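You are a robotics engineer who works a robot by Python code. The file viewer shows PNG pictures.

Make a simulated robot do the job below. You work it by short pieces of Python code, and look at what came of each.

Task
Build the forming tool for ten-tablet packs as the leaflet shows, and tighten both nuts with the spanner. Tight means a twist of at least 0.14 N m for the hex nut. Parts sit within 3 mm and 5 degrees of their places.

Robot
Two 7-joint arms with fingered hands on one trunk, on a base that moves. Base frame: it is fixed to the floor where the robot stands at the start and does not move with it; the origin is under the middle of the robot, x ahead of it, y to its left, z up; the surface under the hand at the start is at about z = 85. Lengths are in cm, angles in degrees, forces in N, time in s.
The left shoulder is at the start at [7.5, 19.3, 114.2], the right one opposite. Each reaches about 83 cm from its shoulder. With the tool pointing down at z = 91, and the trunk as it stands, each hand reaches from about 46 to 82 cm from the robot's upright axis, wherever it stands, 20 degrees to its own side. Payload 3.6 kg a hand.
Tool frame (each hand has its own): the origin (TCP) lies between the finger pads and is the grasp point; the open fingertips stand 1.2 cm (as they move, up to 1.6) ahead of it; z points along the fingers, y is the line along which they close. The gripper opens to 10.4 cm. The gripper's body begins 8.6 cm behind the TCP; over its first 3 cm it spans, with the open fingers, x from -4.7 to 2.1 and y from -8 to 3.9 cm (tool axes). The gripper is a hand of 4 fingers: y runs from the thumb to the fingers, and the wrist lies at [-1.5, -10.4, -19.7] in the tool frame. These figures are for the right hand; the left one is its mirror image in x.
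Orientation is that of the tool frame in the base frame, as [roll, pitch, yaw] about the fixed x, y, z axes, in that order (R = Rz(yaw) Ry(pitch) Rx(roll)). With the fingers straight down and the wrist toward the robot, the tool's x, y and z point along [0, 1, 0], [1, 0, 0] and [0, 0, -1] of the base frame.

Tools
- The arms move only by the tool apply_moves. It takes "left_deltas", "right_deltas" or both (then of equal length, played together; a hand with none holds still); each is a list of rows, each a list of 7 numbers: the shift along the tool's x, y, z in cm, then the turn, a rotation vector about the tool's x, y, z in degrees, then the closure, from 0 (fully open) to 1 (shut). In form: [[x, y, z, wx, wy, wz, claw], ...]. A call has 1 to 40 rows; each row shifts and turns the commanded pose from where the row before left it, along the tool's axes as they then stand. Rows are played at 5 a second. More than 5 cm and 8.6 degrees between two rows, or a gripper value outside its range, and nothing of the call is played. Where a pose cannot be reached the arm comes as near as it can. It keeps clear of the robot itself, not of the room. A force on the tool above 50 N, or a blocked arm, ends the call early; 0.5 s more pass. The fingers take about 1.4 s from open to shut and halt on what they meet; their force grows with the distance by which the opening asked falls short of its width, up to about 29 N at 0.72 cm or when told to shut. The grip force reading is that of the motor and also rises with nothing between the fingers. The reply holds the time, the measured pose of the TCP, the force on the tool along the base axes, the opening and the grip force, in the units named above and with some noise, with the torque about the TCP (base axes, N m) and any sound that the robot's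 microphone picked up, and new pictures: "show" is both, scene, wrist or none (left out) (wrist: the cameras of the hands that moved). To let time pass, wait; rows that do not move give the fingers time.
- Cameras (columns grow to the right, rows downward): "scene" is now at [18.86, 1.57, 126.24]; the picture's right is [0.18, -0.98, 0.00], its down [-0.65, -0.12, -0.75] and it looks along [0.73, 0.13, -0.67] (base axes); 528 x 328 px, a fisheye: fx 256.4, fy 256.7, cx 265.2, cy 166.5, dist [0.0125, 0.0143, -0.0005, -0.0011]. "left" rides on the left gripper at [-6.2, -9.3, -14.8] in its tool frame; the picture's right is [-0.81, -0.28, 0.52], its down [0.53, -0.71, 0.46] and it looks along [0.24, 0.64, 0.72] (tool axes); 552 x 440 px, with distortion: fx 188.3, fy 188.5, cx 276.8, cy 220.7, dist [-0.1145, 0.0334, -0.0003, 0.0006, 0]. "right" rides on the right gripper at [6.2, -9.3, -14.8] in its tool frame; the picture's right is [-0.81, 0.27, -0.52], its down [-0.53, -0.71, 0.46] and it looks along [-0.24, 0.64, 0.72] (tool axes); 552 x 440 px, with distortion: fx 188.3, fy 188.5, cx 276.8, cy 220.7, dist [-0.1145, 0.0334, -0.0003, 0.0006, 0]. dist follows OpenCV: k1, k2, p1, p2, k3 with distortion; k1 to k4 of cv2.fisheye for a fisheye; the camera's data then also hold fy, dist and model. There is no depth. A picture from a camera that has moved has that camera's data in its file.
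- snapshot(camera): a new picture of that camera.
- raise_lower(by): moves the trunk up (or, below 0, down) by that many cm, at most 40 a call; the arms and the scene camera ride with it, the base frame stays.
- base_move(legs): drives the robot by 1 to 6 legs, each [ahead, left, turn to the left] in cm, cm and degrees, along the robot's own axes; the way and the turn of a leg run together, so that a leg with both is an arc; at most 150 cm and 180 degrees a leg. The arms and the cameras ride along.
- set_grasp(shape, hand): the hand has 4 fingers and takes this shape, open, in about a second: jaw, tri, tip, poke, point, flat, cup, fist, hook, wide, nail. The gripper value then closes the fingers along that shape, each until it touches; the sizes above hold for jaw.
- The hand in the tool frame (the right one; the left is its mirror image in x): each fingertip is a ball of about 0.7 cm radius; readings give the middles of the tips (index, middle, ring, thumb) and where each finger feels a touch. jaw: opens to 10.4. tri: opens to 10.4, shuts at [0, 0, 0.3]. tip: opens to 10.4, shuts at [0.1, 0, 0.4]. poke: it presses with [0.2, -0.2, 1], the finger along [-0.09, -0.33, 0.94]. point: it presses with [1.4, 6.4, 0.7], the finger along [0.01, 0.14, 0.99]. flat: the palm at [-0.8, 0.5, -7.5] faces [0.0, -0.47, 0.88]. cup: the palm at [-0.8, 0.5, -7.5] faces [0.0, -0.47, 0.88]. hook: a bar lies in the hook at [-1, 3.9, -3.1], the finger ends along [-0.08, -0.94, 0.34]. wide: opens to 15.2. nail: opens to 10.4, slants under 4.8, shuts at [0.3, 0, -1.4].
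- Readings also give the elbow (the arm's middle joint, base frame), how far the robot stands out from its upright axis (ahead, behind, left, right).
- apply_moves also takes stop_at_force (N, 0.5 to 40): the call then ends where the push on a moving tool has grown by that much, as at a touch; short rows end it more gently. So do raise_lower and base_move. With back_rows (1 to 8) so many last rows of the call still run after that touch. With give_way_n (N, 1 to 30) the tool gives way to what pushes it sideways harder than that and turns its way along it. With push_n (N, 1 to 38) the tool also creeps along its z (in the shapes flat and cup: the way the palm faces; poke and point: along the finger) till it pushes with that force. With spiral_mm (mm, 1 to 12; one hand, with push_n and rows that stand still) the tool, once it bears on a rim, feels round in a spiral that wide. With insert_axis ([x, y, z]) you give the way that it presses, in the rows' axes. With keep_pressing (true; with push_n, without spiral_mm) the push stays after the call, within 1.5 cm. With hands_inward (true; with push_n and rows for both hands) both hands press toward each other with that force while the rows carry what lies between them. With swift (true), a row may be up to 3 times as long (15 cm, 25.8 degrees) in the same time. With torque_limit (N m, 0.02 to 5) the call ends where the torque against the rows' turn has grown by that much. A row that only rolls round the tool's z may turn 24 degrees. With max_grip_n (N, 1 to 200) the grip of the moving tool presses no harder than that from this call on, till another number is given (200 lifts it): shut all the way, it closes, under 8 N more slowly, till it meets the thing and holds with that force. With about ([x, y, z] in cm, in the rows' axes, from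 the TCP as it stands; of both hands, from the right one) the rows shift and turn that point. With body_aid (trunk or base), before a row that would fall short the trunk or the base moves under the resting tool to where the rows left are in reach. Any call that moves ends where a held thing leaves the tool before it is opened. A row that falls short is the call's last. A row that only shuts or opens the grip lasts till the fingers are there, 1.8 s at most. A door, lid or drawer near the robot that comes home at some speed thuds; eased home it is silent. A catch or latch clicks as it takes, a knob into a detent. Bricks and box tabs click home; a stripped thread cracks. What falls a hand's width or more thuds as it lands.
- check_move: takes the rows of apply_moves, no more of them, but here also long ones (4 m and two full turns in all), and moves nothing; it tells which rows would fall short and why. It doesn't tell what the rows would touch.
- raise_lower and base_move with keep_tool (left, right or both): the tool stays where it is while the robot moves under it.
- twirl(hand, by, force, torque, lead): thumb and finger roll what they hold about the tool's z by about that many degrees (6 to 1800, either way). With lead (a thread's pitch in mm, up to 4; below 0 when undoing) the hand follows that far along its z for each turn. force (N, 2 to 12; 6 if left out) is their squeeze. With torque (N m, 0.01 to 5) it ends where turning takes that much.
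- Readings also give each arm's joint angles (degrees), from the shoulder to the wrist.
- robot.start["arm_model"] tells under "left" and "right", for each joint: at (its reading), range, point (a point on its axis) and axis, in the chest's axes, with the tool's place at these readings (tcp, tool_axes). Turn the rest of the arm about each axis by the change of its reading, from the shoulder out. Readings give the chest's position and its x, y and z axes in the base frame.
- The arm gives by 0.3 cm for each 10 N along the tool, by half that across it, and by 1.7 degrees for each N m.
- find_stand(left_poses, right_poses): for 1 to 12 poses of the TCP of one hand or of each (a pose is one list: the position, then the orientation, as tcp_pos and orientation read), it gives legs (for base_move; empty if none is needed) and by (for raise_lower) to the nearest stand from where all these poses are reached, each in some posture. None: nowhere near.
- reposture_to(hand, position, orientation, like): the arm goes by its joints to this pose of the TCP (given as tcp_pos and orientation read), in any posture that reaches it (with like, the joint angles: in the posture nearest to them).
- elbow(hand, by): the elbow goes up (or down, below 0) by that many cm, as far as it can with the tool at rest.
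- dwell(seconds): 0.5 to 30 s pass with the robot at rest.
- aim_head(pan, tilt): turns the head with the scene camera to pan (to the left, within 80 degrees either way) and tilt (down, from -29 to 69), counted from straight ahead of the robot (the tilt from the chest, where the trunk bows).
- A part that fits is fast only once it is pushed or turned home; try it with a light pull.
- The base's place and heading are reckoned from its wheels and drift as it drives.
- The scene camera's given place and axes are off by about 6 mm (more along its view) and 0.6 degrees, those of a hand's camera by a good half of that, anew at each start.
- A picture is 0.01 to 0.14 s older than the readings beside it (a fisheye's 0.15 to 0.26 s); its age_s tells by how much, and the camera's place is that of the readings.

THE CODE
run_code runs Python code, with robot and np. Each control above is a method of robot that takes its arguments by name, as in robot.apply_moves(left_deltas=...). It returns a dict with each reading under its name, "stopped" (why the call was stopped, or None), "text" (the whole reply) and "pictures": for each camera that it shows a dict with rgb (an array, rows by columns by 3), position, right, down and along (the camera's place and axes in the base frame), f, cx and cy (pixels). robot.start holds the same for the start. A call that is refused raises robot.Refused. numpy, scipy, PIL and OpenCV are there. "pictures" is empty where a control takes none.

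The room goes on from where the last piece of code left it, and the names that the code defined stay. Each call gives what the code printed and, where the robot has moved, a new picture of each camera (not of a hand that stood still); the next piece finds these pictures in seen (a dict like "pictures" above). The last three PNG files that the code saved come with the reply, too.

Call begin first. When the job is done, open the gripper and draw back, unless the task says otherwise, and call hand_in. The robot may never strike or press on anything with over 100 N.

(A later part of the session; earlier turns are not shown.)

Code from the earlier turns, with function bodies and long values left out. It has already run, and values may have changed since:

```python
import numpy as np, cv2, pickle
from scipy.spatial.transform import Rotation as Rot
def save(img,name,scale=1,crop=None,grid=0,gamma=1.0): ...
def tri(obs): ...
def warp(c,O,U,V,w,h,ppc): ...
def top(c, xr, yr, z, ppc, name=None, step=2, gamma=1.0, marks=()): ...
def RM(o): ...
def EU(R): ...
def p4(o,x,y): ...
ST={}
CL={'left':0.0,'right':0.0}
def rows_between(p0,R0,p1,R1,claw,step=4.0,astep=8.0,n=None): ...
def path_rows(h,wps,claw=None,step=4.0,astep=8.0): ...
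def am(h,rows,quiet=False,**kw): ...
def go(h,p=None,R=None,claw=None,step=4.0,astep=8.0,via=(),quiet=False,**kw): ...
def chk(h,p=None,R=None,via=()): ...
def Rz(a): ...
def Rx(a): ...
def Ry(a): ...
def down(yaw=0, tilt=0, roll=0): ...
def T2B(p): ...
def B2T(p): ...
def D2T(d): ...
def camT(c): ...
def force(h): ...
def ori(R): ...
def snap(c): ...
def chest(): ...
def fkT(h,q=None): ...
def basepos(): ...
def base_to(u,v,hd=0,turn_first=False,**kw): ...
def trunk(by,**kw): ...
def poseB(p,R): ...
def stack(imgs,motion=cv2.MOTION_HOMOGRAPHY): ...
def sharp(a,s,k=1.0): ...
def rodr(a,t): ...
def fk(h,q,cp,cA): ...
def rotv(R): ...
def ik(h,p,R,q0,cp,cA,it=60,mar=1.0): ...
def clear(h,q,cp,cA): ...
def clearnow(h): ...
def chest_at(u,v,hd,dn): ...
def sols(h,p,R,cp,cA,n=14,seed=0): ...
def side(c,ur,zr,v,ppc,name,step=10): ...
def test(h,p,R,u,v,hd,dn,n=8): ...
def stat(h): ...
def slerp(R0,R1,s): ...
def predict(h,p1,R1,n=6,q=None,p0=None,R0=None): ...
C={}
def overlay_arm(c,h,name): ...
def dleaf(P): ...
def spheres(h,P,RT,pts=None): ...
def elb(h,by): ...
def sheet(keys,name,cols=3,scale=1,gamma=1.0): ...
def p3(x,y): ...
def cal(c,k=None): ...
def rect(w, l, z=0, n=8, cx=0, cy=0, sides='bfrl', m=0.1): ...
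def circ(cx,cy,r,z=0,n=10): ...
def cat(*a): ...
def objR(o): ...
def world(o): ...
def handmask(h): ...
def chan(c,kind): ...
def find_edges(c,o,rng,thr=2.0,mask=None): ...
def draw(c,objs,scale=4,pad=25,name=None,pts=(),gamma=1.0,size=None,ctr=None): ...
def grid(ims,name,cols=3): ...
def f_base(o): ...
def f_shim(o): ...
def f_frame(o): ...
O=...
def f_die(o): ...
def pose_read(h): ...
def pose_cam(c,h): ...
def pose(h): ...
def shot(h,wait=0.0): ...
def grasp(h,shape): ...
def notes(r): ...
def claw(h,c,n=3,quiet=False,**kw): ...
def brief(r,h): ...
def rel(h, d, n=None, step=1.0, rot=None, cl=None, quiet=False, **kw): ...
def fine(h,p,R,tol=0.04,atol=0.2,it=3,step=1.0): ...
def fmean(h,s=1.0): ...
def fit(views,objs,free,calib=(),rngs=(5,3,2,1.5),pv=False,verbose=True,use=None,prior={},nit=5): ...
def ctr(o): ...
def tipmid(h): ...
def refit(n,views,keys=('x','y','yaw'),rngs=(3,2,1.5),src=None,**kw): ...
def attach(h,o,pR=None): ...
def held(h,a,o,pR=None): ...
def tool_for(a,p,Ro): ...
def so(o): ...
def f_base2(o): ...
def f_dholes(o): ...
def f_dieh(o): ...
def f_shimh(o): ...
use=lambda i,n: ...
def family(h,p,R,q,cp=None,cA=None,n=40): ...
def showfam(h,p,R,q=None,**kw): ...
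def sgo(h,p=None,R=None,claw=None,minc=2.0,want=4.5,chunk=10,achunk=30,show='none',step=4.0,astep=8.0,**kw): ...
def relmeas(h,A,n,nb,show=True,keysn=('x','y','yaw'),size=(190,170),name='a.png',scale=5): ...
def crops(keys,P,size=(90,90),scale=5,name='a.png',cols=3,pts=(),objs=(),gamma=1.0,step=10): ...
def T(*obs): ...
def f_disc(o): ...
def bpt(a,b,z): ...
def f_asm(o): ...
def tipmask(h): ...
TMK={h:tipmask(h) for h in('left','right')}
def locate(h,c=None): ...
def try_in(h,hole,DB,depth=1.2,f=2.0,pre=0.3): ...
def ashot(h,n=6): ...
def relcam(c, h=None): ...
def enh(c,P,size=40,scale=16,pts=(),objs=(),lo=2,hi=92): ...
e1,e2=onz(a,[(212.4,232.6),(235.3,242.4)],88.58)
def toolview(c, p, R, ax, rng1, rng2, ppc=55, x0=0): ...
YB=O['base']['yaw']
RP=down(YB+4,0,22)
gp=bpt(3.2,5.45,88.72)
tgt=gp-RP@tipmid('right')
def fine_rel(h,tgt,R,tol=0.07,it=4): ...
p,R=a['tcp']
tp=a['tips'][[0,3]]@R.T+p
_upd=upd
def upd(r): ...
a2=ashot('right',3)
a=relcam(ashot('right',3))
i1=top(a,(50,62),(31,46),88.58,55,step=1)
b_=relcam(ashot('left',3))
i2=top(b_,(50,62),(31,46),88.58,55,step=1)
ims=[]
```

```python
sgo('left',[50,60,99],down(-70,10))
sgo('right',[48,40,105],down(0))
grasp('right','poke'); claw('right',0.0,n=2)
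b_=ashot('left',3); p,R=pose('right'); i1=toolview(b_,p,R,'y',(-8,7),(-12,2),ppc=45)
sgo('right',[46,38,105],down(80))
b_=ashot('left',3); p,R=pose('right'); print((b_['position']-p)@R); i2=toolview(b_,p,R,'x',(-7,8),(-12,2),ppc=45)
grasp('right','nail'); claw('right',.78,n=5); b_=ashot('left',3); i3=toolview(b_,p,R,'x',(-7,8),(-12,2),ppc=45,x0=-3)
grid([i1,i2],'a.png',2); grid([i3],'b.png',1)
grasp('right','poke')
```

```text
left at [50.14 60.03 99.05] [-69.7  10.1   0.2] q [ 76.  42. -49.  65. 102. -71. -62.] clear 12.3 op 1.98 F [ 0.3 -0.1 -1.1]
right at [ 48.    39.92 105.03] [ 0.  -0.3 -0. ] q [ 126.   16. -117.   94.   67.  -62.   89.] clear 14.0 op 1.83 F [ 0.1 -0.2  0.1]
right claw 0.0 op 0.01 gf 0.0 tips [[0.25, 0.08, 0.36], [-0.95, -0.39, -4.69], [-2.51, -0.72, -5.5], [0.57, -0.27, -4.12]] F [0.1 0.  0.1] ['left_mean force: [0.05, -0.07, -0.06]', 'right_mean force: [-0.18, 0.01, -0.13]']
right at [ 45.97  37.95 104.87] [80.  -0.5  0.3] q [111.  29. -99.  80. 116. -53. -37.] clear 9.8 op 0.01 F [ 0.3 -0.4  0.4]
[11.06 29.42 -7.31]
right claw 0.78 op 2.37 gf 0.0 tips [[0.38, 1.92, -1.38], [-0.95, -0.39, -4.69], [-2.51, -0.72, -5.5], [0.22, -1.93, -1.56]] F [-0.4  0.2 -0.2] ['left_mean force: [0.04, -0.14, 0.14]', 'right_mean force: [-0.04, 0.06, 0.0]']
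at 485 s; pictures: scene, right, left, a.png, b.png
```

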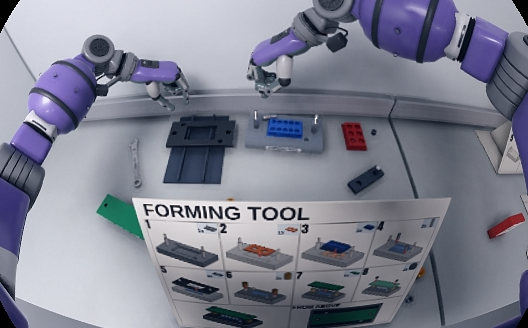

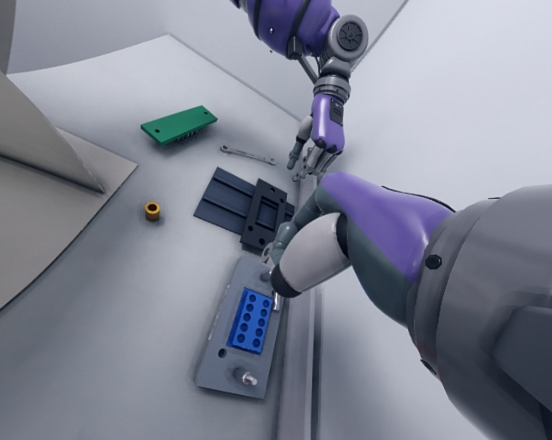

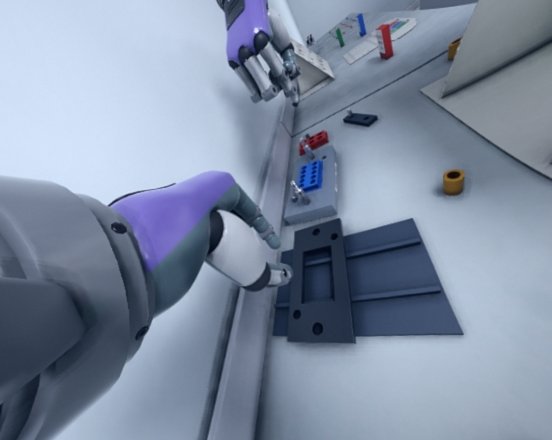

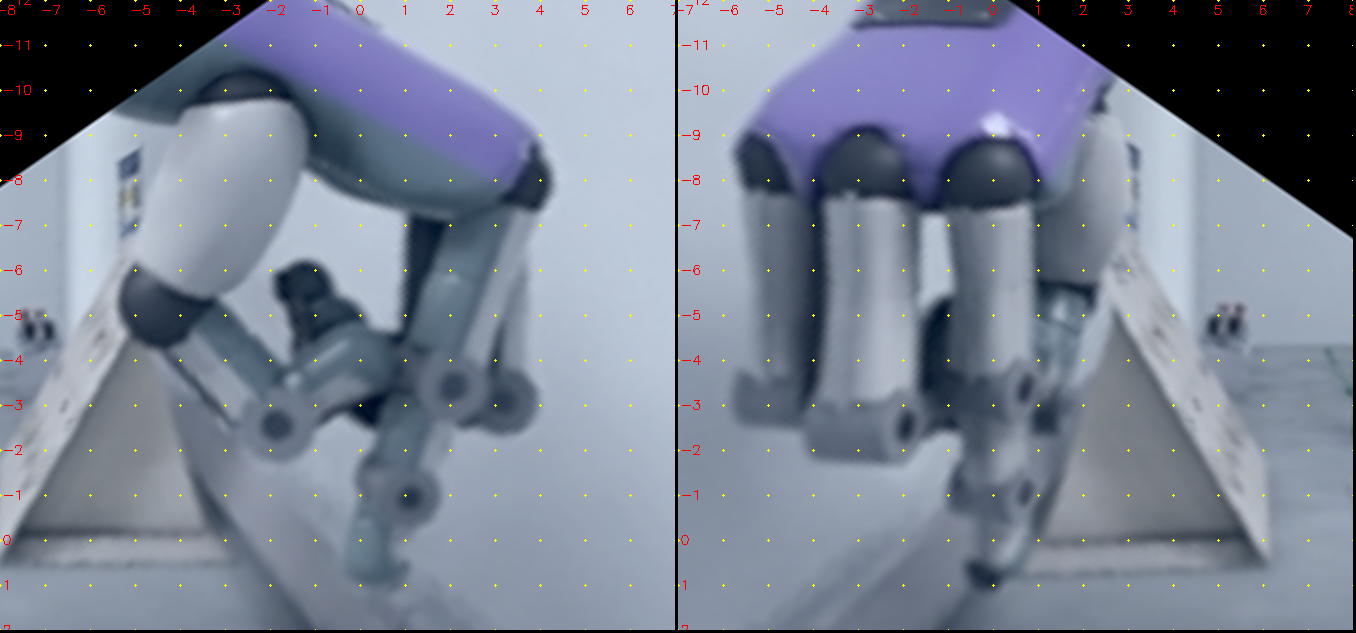

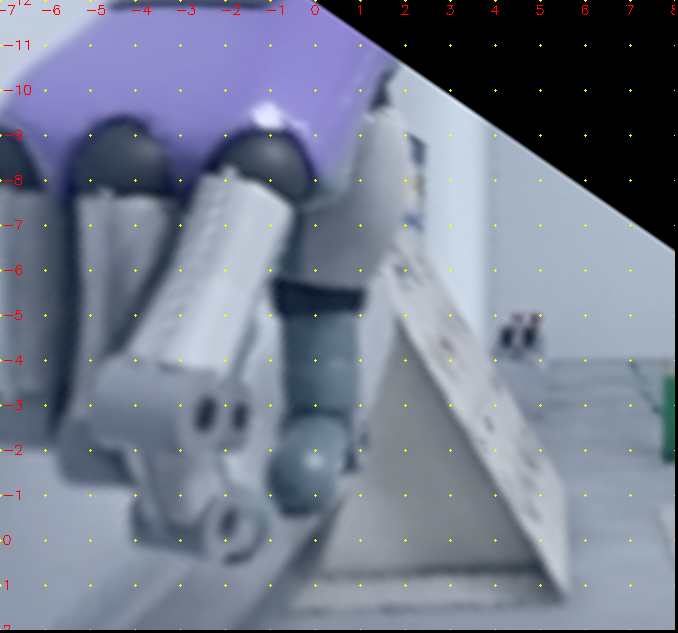

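```python
PK=np.array([0.25,0.08,0.36])
def pokemask(h):
    m=np.zeros((440,552),np.uint8); P=np.array([(552,180),(440,205),(385,183),(330,168),(300,200),(267,240),(262,262),(268,285),(285,303),(305,300),(335,290),(352,275),(400,325),(430,370),(490,440),(552,440)])
    if h=='left': P[:,0]=553-P[:,0]
    cv2.fillPoly(m,[P.astype(np.int32)],1); return m
sgo('left',[52,60,101],down(-65))
RK=down(YB,10,0); t0_=bpt(5.55,3.6,89.05)-RK@PK
sgo('right',[52,36,101],down(20,5))
sgo('right',t0_+[0,0,7],RK)
sgo('right',t0_+[0,0,2],RK,chunk=2.5,step=1,stop_at_force=3)
fine_rel('right',t0_+[0,0,2],RK,tol=.1)
r=rel('right',[0,0,-2.0],step=0.25,stop_at_force=2.5)
b0=ashot('left',3)
if not r['stopped']:
    r=rel('right',Rz(YB)@[-1.35,0,0],step=0.06,stop_at_force=2.5)
    b1=ashot('left',3)
    r=rel('right',Rz(YB)@[0.4,0,0.1],step=0.1,quiet=True); r=rel('right',[0,0,4],step=0.6,quiet=True)
    b2=ashot('left',3)
    crops([b0,b1,b2],bpt(3.3,4,89),size=(60,60),scale=9,cols=3,gamma=.8)
```

```text
left at [ 51.87  59.94 100.99] [-65.2  -0.2  -0.1] q [ 85.  38. -55.  62.  93. -74. -51.] clear 11.6 op 1.98 F [-0.5  0.2  0.1]
right at [ 52.14  35.87 100.94] [19.7  4.9 -0.1] q [ 119.   26. -119.   90.   58.  -41.   68.] clear 11.8 op 0.02 F [0.6 1.1 0.6]
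right at [57.41 37.11 96.3 ] [-5.   9.7 -0. ] q [ 109.   12. -117.   73.   46.  -55.   93.] clear 8.2 op 0.02 F [ 0.8  0.3 -0.3]
right at [57.63 37.16 91.47] [-5.3  9.8 -0.1] q [ 102.   11. -116.   68.   40.  -53.   94.] clear 5.3 op 0.02 F [-0.8  0.1 -0.4]
fine_rel left over [-0.05  0.05  0.16] ang 0.27 its 2
t 498.5 right p [57.48 37.1  89.24] ytr [-5.4 10.3  0.1] F [1.2 0.2 0. ] T [0.02 0.03 0.02] op 0.02 gf 0.1 clr 4.1  []
t 503.6 right p [56.04 37.12 89.31] ytr [-5.2 10.4 -0. ] F [1.1 0.1 0.5] T [-0.   -0.02  0.03] op 0.02 gf 0.0 clr 4.2  []
at 507 s; pictures: scene, right, left, a.png
```

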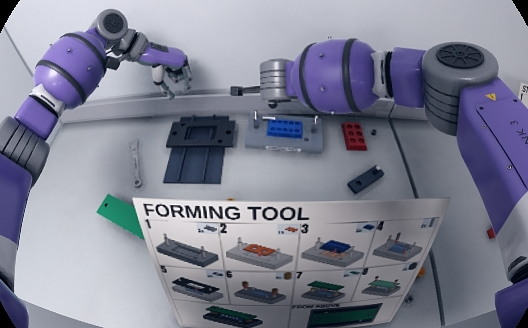

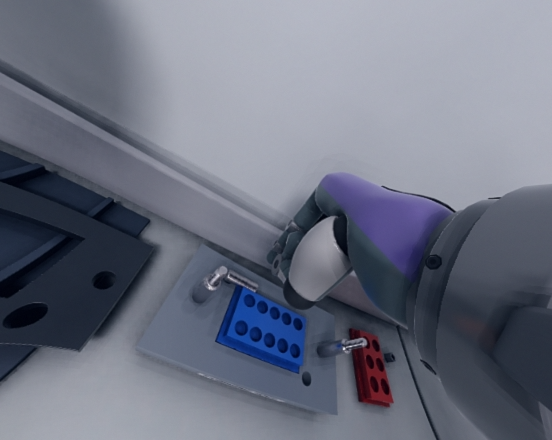

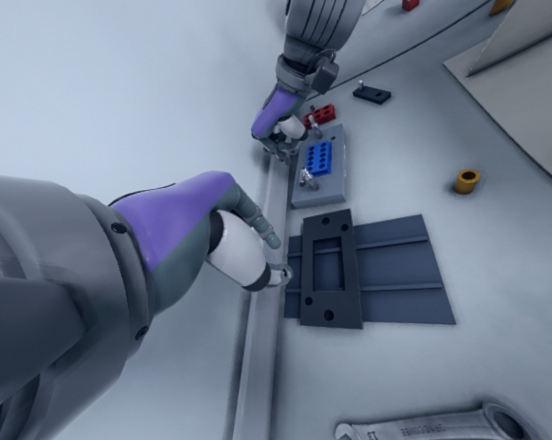

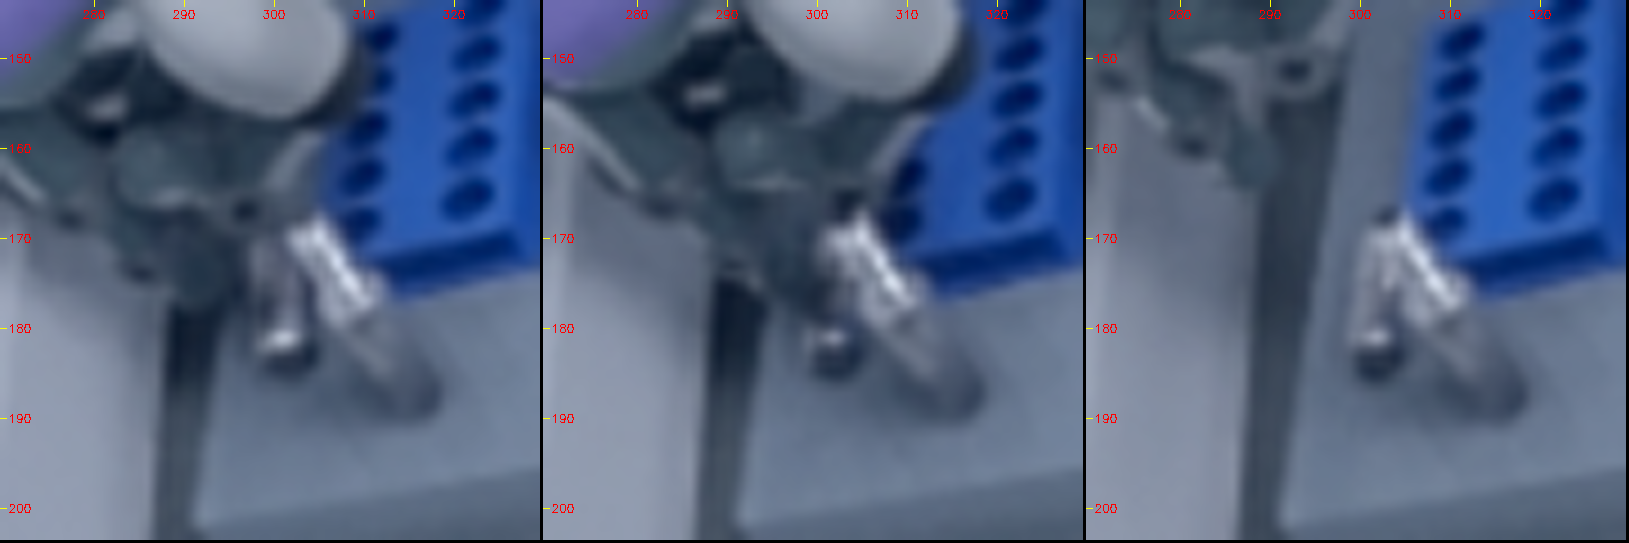

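```python
a=relcam(ashot('right',2)); i1=top(a,(50,60),(24,46),88.58,40,step=1)
RK=down(YB+10,3,24); t0_=bpt(3.4,7.3,89.0)-RK@PK
sgo('right',pose('right')[0]+[0,0,4])
sgo('right',t0_+[0,0,7.5],RK)
sgo('right',t0_+[0,0,2],RK,chunk=2.5,step=1,stop_at_force=3)
fine_rel('right',t0_+[0,0,2],RK,tol=.1)
r=rel('right',[0,0,-2.3],step=0.15,stop_at_force=2.5)
p,R=pose('right'); print((p+R@PK-ctr(O['base']))@Rz(YB))
b0=ashot('left',3)
crops([b0],bpt(3.3,4,89),size=(70,70),scale=8,cols=1,gamma=.8,name='b.png'); save(i1,'a.png')
```

```text
n 60 med|res| 0.17 asm x=51.77(0.01) y=34.17(0.01)
right at [56.41 37.16 97.37] [-5.2 10.4  0. ] q [ 108.   14. -114.   78.   43.  -59.   93.] clear 8.0 op 0.02 F [-0.5 -0.1  0.6]
right at [55.99 40.98 96.77] [ 4.5  2.6 23.8] q [ 104.   22. -108.   74.   61.  -30.   77.] clear 6.3 op 0.02 F [ 0.4 -0.3  0.2]
right at [55.85 40.74 91.12] [ 4.9  3.  23.8] q [ 105.   15. -126.   68.   54.  -17.   95.] clear 6.5 op 0.02 F [ 0.5  0.1 -0.3]
fine_rel left over [ 0.02 -0.06  0.09] ang 0.27 its 0
t 517.8 right p [55.72 40.89 89.07] ytr [ 4.8  3.  23.9] F [-0.9  0.8  1.8] T [ 0.03 -0.02 -0.02] op 0.02 gf 0.0 clr 5.2 STOP: stopped in row 16 (right hand): the force on the tool changed by as much as was asked; the commanded pose now lies on the row's line, as far along as the tool got ['right_touch: [[-0.35, 0.2, 1.0], -, -, -]', "stopped in row 16 (right hand): the force on the tool changed by as much as was asked; the commanded pose now lies on the row's line, as far along as the tool got"]
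[3.34 7.32 0.83]
at 518 s; pictures: scene, right, b.png, a.png
```

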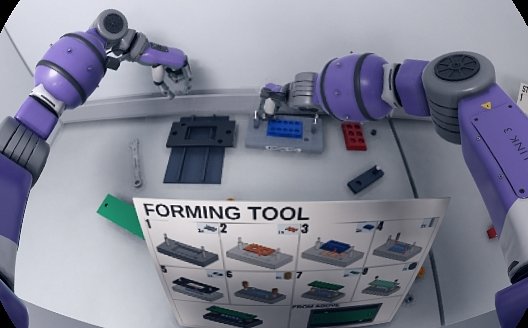

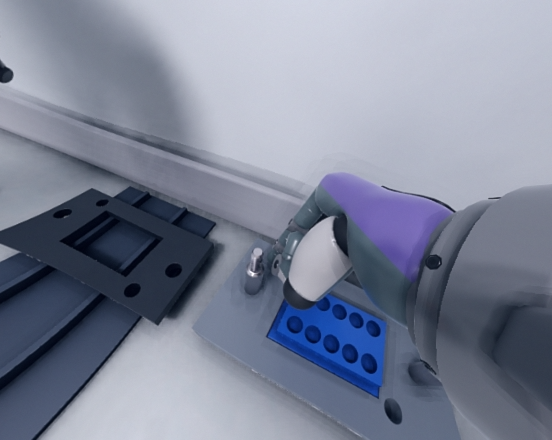

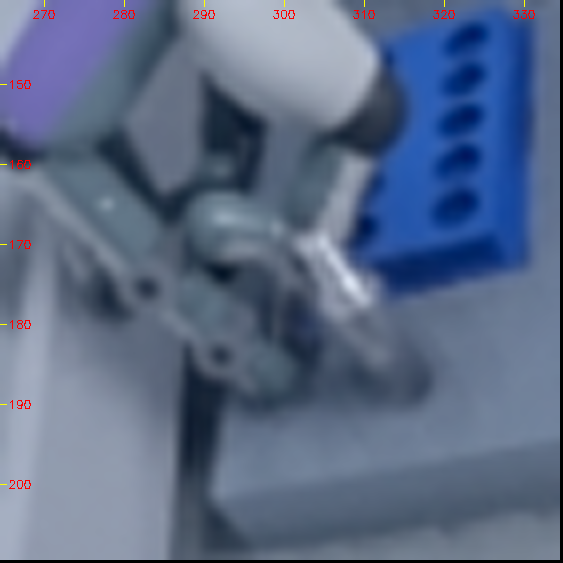

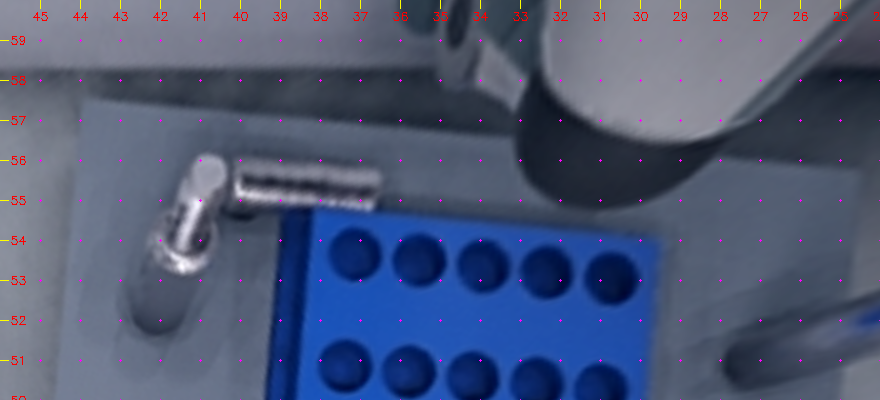

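```python
r=rel('right',[0,0,0.13],n=1,quiet=True)
p,R=pose('right'); tip=p+R@PK
R2=down(YB+5,3,12); p2=tip+Rz(YB)@[0,-4.5,0]-R2@PK
r=am('right',rows_between(p,R,p2,R2,0.0,0.15,1),stop_at_force=3)
p,R=pose('right'); print((p+R@PK-ctr(O['base']))@Rz(YB))
b0=ashot('left',3); a=ashot('right',2)
crops([b0,a],bpt(3.3,1,89),size=(70,70),scale=8,cols=2,gamma=.8)
```

```text
t 524.8 right p [55.22 36.42 89.29] ytr [-0.4  2.9 12.4] F [ 1.  -0.5  0.3] T [-0.01  0.03  0.02] op 0.02 gf 0.1 clr 6.1  []
[3.31 2.76 0.99]
at 525 s; pictures: scene, right, a.png
```

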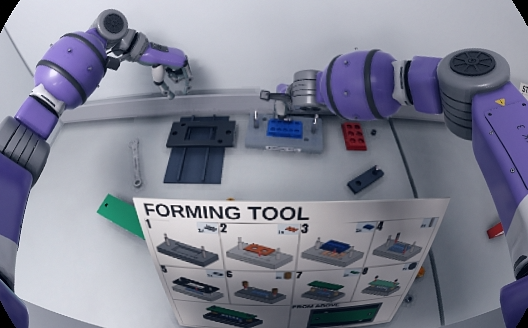

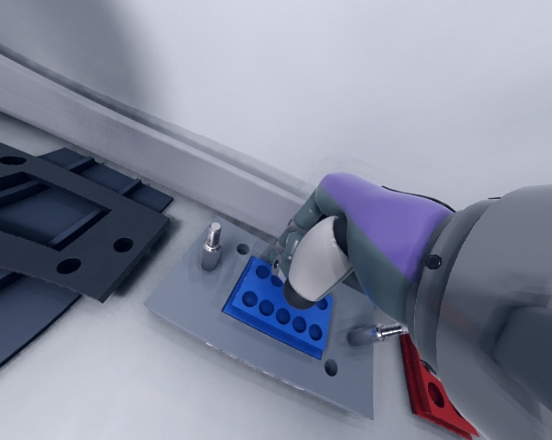

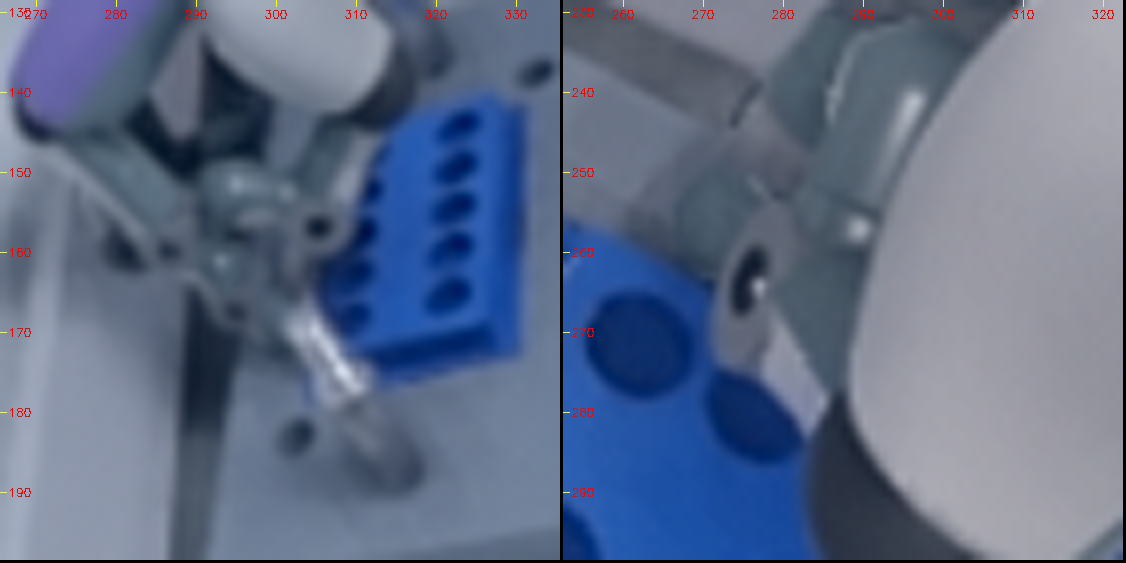

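```python
rel('right',Rz(YB)@[0,0.4,0.1],n=2,quiet=True); rel('right',[0,0,8],step=1.5,quiet=True)
sgo('right',[53,30,98],down(5))
a=relcam(ashot('right',2)); top(a,(48,60),(22,46),88.58,45,'a.png',step=1);
```

```text
right at [53.05 30.03 98.14] [ 4.8  0.4 -0.2] q [ 119.   27. -124.   88.   61.  -45.   76.] clear 11.6 op 0.02 F [ 0.1  0.4 -0.2]
n 60 med|res| 0.1 asm x=51.77(0.01) y=34.26(0.01)
at 528 s; pictures: scene, right, a.png
```

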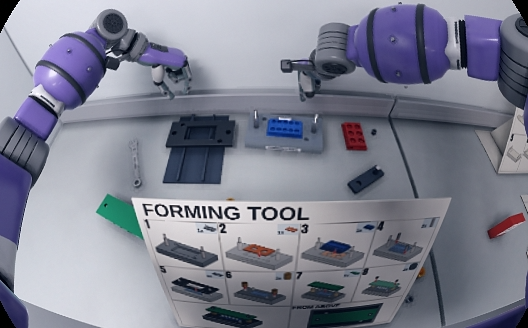

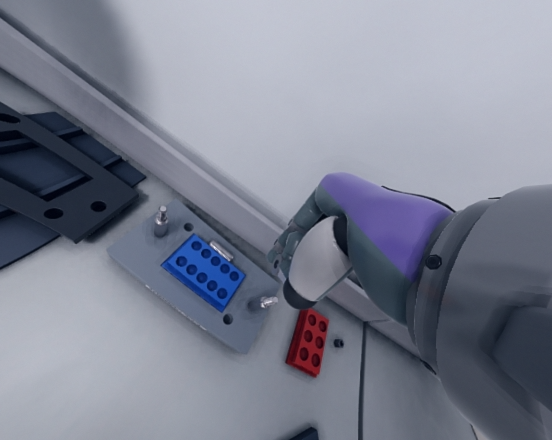

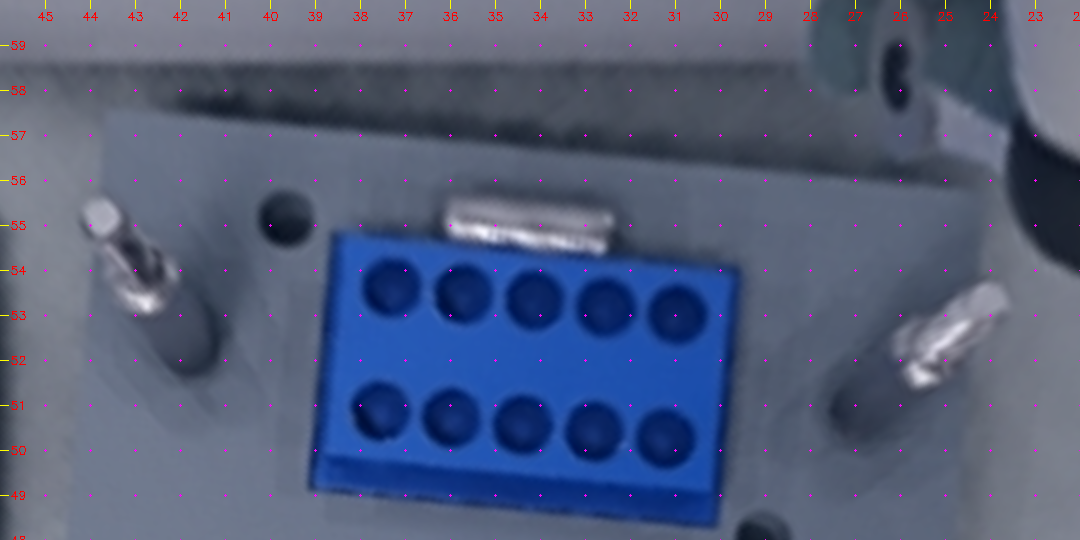

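```python
RK=down(YB,3,0); t0_=bpt(3.35,3.4,89.0)-RK@PK
sgo('right',t0_+[0,0,7.5],RK)
sgo('right',t0_+[0,0,2],RK,chunk=2.8,step=1,stop_at_force=3)
fine_rel('right',t0_+[0,0,2],RK,tol=.1)
r=rel('right',[0,0,-2.4],step=0.15,stop_at_force=2.5)
p,R=pose('right'); s_=(p+R@PK-ctr(O['base']))@Rz(YB); print(s_)
r=rel('right',[0,0,0.1],n=1,quiet=True)
r=rel('right',Rz(YB)@[0,-3.05-s_[1],0],step=0.17,stop_at_force=3)
p,R=pose('right'); print((p+R@PK-ctr(O['base']))@Rz(YB))
rel('right',Rz(YB)@[0,0.4,0.1],n=3,quiet=True); rel('right',[0,0,8],step=1.5,quiet=True)
sgo('right',[53,25,98],down(5))
a=relcam(ashot('right',2)); top(a,(48,60),(22,40),88.58,50,'a.png',step=1);
```

```text
right at [55.07 37.07 96.89] [-5.5  2.5  0. ] q [ 113.   12. -119.   76.   59.  -55.   88.] clear 9.6 op 0.02 F [0.1 0.6 0. ]
right at [55.21 37.13 91.31] [-5.2  3.1 -0. ] q [ 104.   11. -117.   70.   50.  -53.   89.] clear 6.2 op 0.02 F [-0.2  0.3  0.4]
fine_rel left over [-0.05 -0.03  0.05] ang 0.15 its 0
t 536.5 right p [55.29 37.09 89.11] ytr [-5.2  3.1  0. ] F [0.1 0.3 0.8] T [ 0.04 -0.01  0.  ] op 0.02 gf 0.1 clr 5.0 STOP: stopped in row 17 (right hand): the force on the tool changed by as much as was asked; the commanded pose now lies on the row's line, as far along as the tool got ['right_touch: [[0.52, 0.35, 1.13], -, -, -]', "stopped in row 17 (right hand): the force on the tool changed by as much as was asked; the commanded pose now lies on the row's line, as far along as the tool got"]
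[3.34 3.36 0.74]
t 544.8 right p [54.69 30.69 89.22] ytr [-5.3  3.1 -0.1] F [-0.8  0.4  0.4] T [-0.03  0.02  0.01] op 0.02 gf 0.1 clr 5.8  []
[ 3.34 -3.07  0.86]
right at [52.68 25.2  97.89] [5.3 0.  0.1] q [ 114.   36. -117.   89.   60.  -46.   68.] clear 11.2 op 0.02 F [ 0.8  0.3 -0.7]
n 60 med|res| 0.06 asm x=51.59(0.01) y=34.32(0.01)
at 548 s; pictures: scene, right, a.png
```

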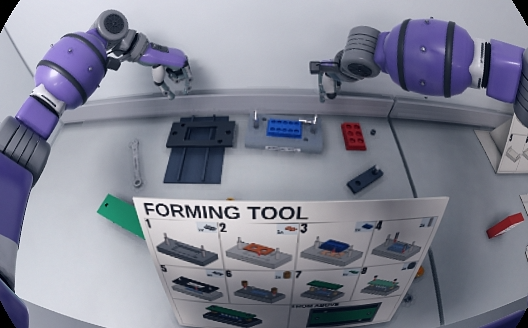

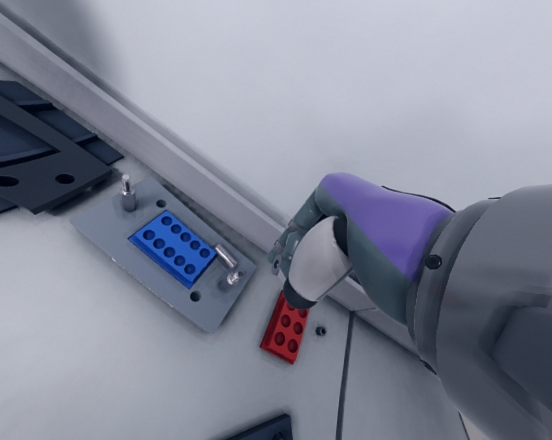

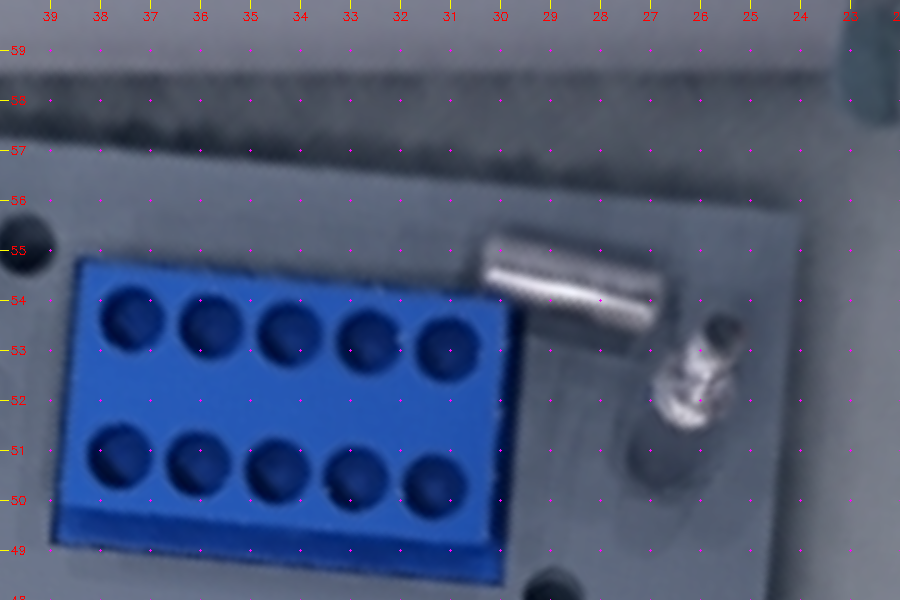

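```python
sgo('right',[50,27,99],down(YB))
grasp('right','nail'); claw('right',.78,n=6)
TM=tipmid('right'); RN=down(YB); gp=bpt(3.08,-5.57,88.8); tgt=gp-RN@TM; print(TM,tgt)
def nailmask(h):
    m=np.zeros((440,552),np.uint8); P=np.array([(552,180),(440,205),(385,183),(330,168),(295,200),(272,232),(266,262),(262,290),(275,305),(305,308),(335,290),(352,275),(400,325),(430,370),(490,440),(552,440)])
    if h=='left': P[:,0]=553-P[:,0]
    cv2.fillPoly(m,[P.astype(np.int32)],1); return m
sgo('right',tgt+[0,0,8.5],RN)
fine_rel('right',tgt+[0,0,7.5],RN,tol=.12)
sgo('right',tgt+[0,0,2.0],RN,chunk=2.8,step=0.6,stop_at_force=3)
fine_rel('right',tgt+[0,0,2.0],RN,tol=.08)
a=relcam(ashot('right',2)); p,R=a['tcp']; tp=a['tips'][[0,3]]@R.T+p; print((tp-ctr(O['base']))@Rz(YB)); b_=ashot('left',2)
crops([a,b_],gp+[0,0,1],size=(100,100),scale=6,cols=2,pts=np.vstack([tp,tp-[0,0,2]]),gamma=.8)
```

```text
right at [50.28 26.75 99.09] [-5.7  0.3 -0.1] q [ 117.   34. -117.   97.   55.  -58.   86.] clear 11.6 op 0.02 F [ 0.9 -0.6 -0.6]
right claw 0.78 op 2.25 gf 0.0 tips [[0.28, 1.74, -1.36], [-0.91, -0.36, -4.67], [-2.55, -0.78, -5.53], [0.27, -1.89, -1.44]] F [-0.4 -0.8  0.2] ['left_mean force: [0.08, -0.02, 0.02]', 'right_mean force: [0.07, -0.01, -0.01]']
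[ 0.28 -0.07 -1.4 ] [54.37 28.18 87.4 ]
right at [54.27 28.13 95.67] [-5.5 -0.3  0.2] q [ 111.   27. -116.   82.   56.  -53.   80.] clear 9.1 op 2.25 F [ 0.4  0.1 -1.7]
fine_rel left over [-0.03  0.02 -0.21] ang 0.31 its 1
right at [54.48 28.13 89.42] [-5.3  0.2  0. ] q [ 104.   24. -118.   76.   50.  -48.   85.] clear 6.3 op 2.25 F [ 0.3 -0.6  0.8]
fine_rel left over [-0.07  0.04  0.03] ang 0.32 its 3
n 60 med|res| 0.22 asm x=51.70(0.01) y=34.24(0.01)
[[ 4.96 -5.59  2.72]
 [ 1.33 -5.62  2.79]]
at 563 s; pictures: scene, right, a.png
```

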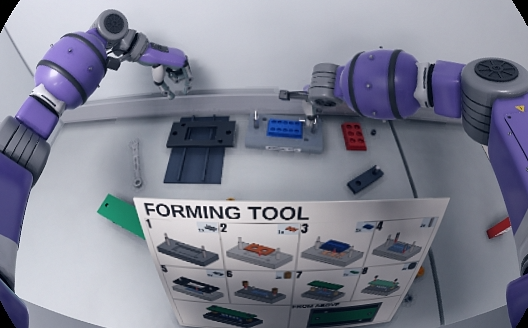

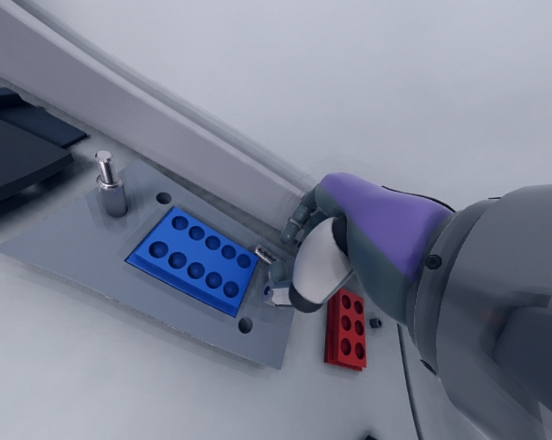

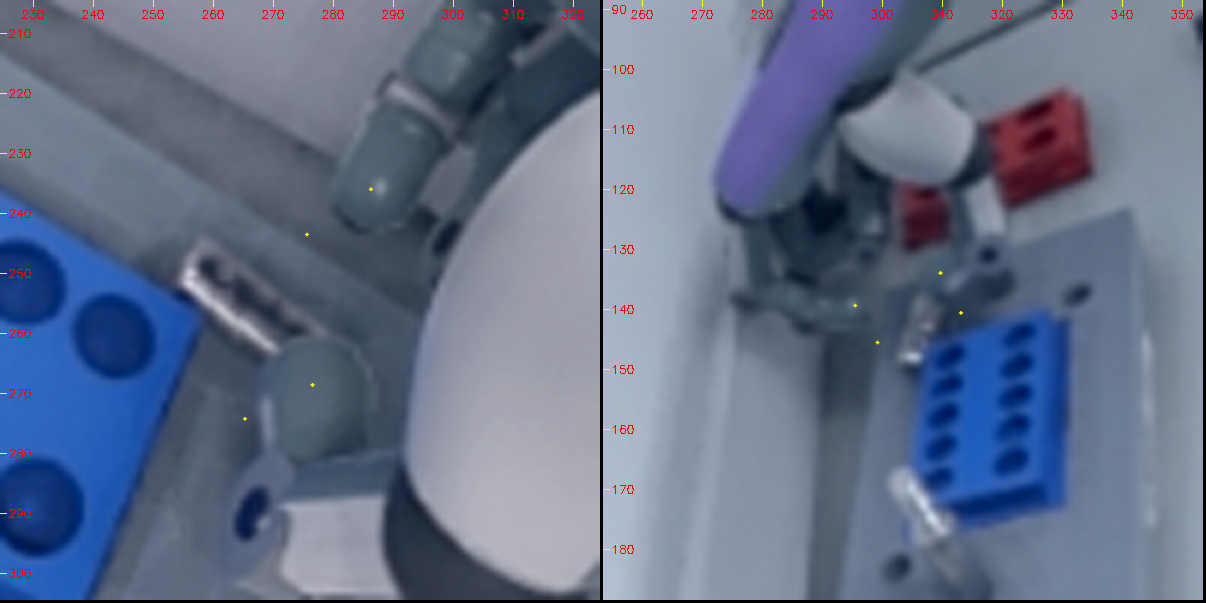

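```python
r=rel('right',[-0.05,0.03,-2.4],step=0.15,stop_at_force=2.5)
p,R=pose('right'); tp=np.array(ST['right_fingertips'])[[0,3]]@R.T+p; print((tp-ctr(O['base']))@Rz(YB))
if tp[:,2].mean()<89.05:
    r=am('right',[[0,0,0,0,0,0,CL['right']]]*4,push_n=3)
    r=am('right',[[0,0,0,0,0,0,1.0]]*6,push_n=3,max_grip_n=5); print(ST['right_fingertips'])
    a=shot('right')
    r=rel('right',[0,0,0.9],step=0.3)
    print(fmean('right',1.0),ST.get('right_touch'),ST['right_opening'])
else: a=shot('right')
a2=ashot('right',2); b_=ashot('left',2)
crops([a,a2,b_],gp+[0,0,1],size=(80,80),scale=7,cols=3,gamma=.8)
```

```text
t 566.8 right p [54.37 28.12 87.27] ytr [-5.   0.2  0. ] F [-0.6 -0.1  1.4] T [-0.01 -0.04  0.01] op 2.24 gf 0.0 clr 5.1 STOP: stopped in row 17 (right hand): the force on the tool changed by as much as was asked; the commanded pose now lies on the row's line, as far along as the tool got ['right_touch: [[0.63, 1.38, -0.77], -, -, -]', "stopped in row 17 (right hand): the force on the tool changed by as much as was asked; the commanded pose now lies on the row's line, as far along as the tool got"]
[[ 5.13 -5.54  0.71]
 [ 1.26 -5.64  0.69]]
t 567.7 right p [54.38 28.15 87.25] ytr [-5.   0.3  0. ] F [-0.  -1.3  3.9] T [ 0.03 -0.02  0.03] op 2.25 gf 0.0 clr 5.1  ['left_mean force: [0.41, 0.36, -0.05]', 'right_mean force: [-0.41, 0.13, 2.37]', 'right_touch: [[0.64, 1.32, -0.76], -, -, -]']
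t 569.4 right p [54.35 28.13 87.3 ] ytr [-5.   0.2 -0.1] F [ 0.4 -0.6  2.4] T [0.02 0.01 0.02] op 0.9 gf 4.9 clr 5.1  ['left_mean force: [-0.01, 0.08, 0.21]', 'right_mean force: [0.55, -0.2, 2.18]', 'right_touch: [[0.51, 0.66, -1.16], -, -, [0.19, -0.65, -1.4]]']
[[0.46, 0.96, -1.5], [-0.89, -0.46, -5.36], [-2.54, -0.57, -6.17], [0.37, -1.3, -1.55]]
t 570.6 right p [54.34 28.11 88.15] ytr [-5.1  0.1 -0. ] F [ 0.7 -0.1 -0.8] T [ 0.   -0.01 -0.04] op 0.85 gf 5.0 clr 5.4  ['right_touch: [[0.37, 0.55, -1.35], -, -, [0.16, -0.72, -1.35]]']
(array([ 0.54, -0.35, -0.5 ]), array([ 0.01,  0.01, -0.01])) [[0.37, 0.44, -1.39], None, None, [0.18, -0.7, -1.42]] 0.85
at 572 s; pictures: scene, right, a.png
```

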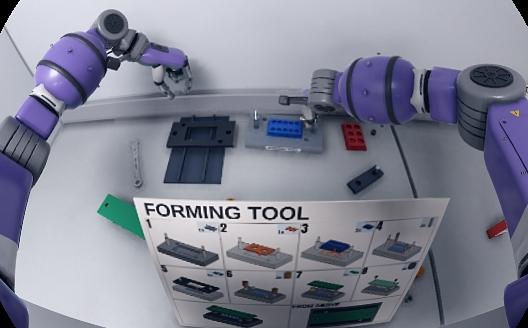

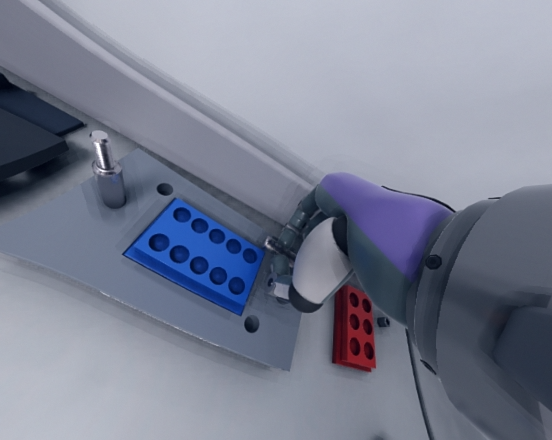

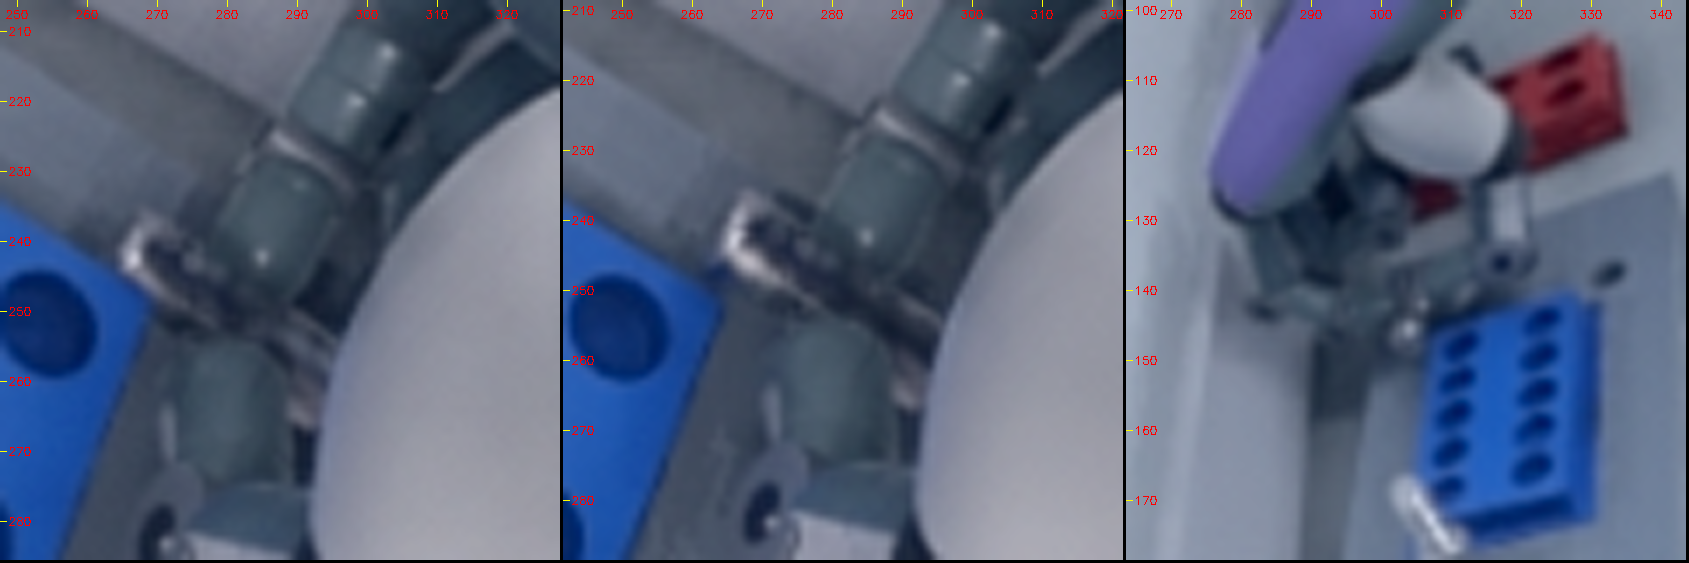

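```python
sgo('left',[46,66,103],down(-50))
r=rel('right',[0,0,7],step=1.2,quiet=True)
sgo('right',[46,30,94.5],down(20),step=2.5)
RN=down(65)
sgo('right',[39,29,93],RN,step=2.5)
sgo('right',[39,29,85.6],RN,step=1.5,chunk=3)
r=rel('right',[0,0,-1.6],step=0.12,stop_at_force=2.5)
a=shot('right')
r=claw('right',.8,n=5)
r=rel('right',[0,0,2],step=0.3,quiet=True)
a2=shot('right',1.0); a3=shot('right',1.0)
crops([a,a2,a3],[39,29,85.6],size=(80,80),scale=6,cols=3,gamma=.8)
```

```text
left at [ 45.84  65.89 102.9 ] [-50.3   0.1   0.1] q [ 77.  57. -52.  87.  91. -68. -30.] clear 17.1 op 1.98 F [-0.7  0.6 -0.1]
right at [45.94 29.91 94.74] [20.3 -0.1  0. ] q [ 112.   38. -118.  103.   49.  -43.   69.] clear 8.2 op 0.84 F [-0.2  0.2 -0.6]
right at [38.89 29.06 93.05] [64.9  0.2 -0.1] q [ 111.   46. -121.  104.   93.  -25.  -12.] clear 6.8 op 0.84 F [ 0.2 -0.7 -0.3]
right at [38.97 29.03 85.6 ] [65.1  0.  -0. ] q [ 113.   34. -142.   96.  124.   -5.  -37.] clear 5.7 op 0.67 F [-0.9 -0.3  0. ]
t 584.6 right p [38.91 29.   84.28] ytr [65.2 -0.  -0.1] F [-0.   0.4  1.2] T [-0.   -0.02 -0.01] op 0.68 gf 5.1 clr 5.2 STOP: stopped in row 14 (right hand): the force on the tool changed by as much as was asked; the commanded pose now lies on the row's line, as far along as the tool got ['right_touch: [[0.36, 0.36, -1.3], -, -, [0.19, -0.69, -1.45]]', "stopped in row 14 (right hand): the force on the tool changed by as much as was asked; the commanded pose now lies on the row's line, as far along as the tool got"]
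right claw 0.8 op 2.06 gf 0.0 tips [[0.34, 1.78, -1.39], [-0.87, -0.37, -4.72], [-2.45, -0.67, -5.62], [0.19, -1.79, -1.49]] F [0.4 0.3 0.3] ['left_mean force: [-0.28, 0.17, 0.27]', 'right_mean force: [0.0, 0.05, 0.4]']
at 590 s; pictures: scene, right, left, a.png
```

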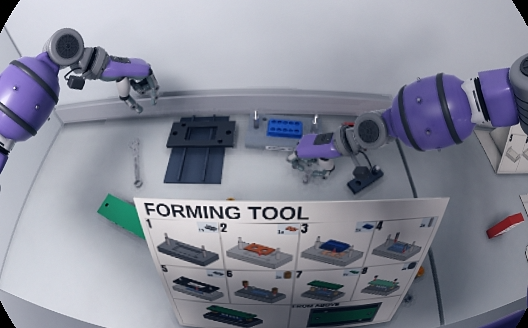

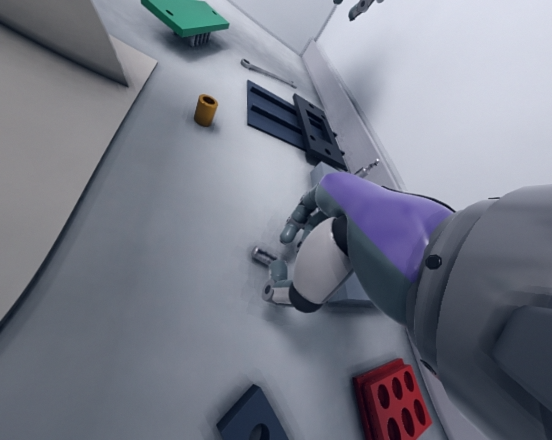

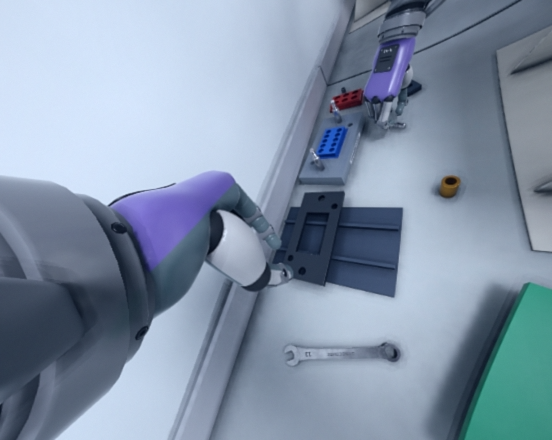

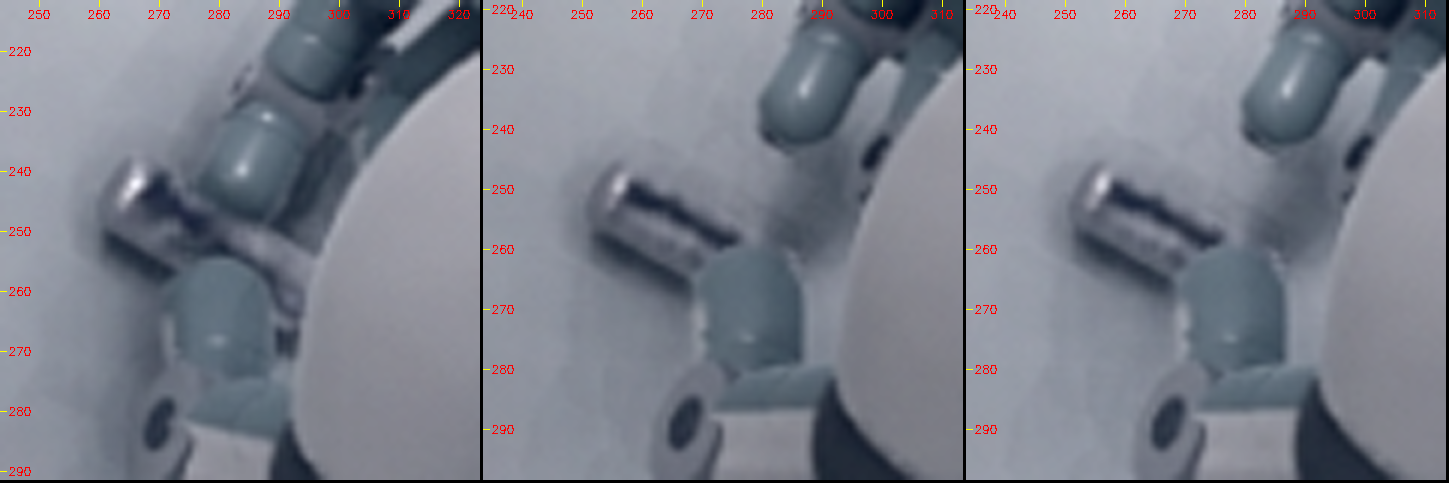

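```python
sgo('right',[39,27,95],down(65))
sgo('right',[40,13,96],down(65))
c=shot('right',.5); C['r18']=c
grasp('right','tri'); claw('right',.7,n=5,max_grip_n=200)
R1=down(65); DG=np.array([0.03,0.05,0.36]); gp=ctr(O['d2'])+[0,0,-1.15]; tgt=gp-R1@DG
sgo('right',tgt+[0,0,2.8],R1,chunk=4); fine('right',tgt+[0,0,2.8],R1,tol=.08)
c=ashot('right',2); p,R=pose('right'); tp=c['tips'][[0,1,3]]@R.T+p
crops([c],ctr(O['d2']),size=(70,70),scale=9,cols=1,objs=[O['d2'],O['d1']],pts=np.vstack([tp,tp-[0,0,2.8]]),gamma=.7,step=5)
```

```text
right at [39.16 27.11 94.95] [65.2 -0.   0.2] q [ 124.   43. -138.  104.  117.  -17.  -29.] clear 7.9 op 2.06 F [-0.6  0.4 -0.5]
right at [40.26 13.07 95.99] [65.2  0.2 -0. ] q [ 111.   65. -116.   94.  123.  -41.  -56.] clear 10.6 op 2.06 F [ 0.6 -0.3 -0.1]
right claw 0.7 op 3.1 gf 0.0 tips [[0.87, 2.25, 0.32], [-0.87, 2.29, 0.44], [-2.59, -0.73, -5.5], [-0.02, -2.41, 0.32]] F [0.3 0.5 0. ] ['left_mean force: [-0.08, -0.04, 0.04]', 'right_mean force: [0.05, 0.1, 0.08]']
right at [39.05 11.25 90.51] [64.8 -0.   0.5] q [ 105.   65. -118.   91.  127.  -36.  -64.] clear 10.1 op 3.1 F [-1.1 -1.2 -1.2]
right fine [39.33 11.37 90.59] [64.7 -0.1  0.4] err [0.1  0.11 0.14] clr 10.2
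at 600 s; pictures: scene, right, a.png
```

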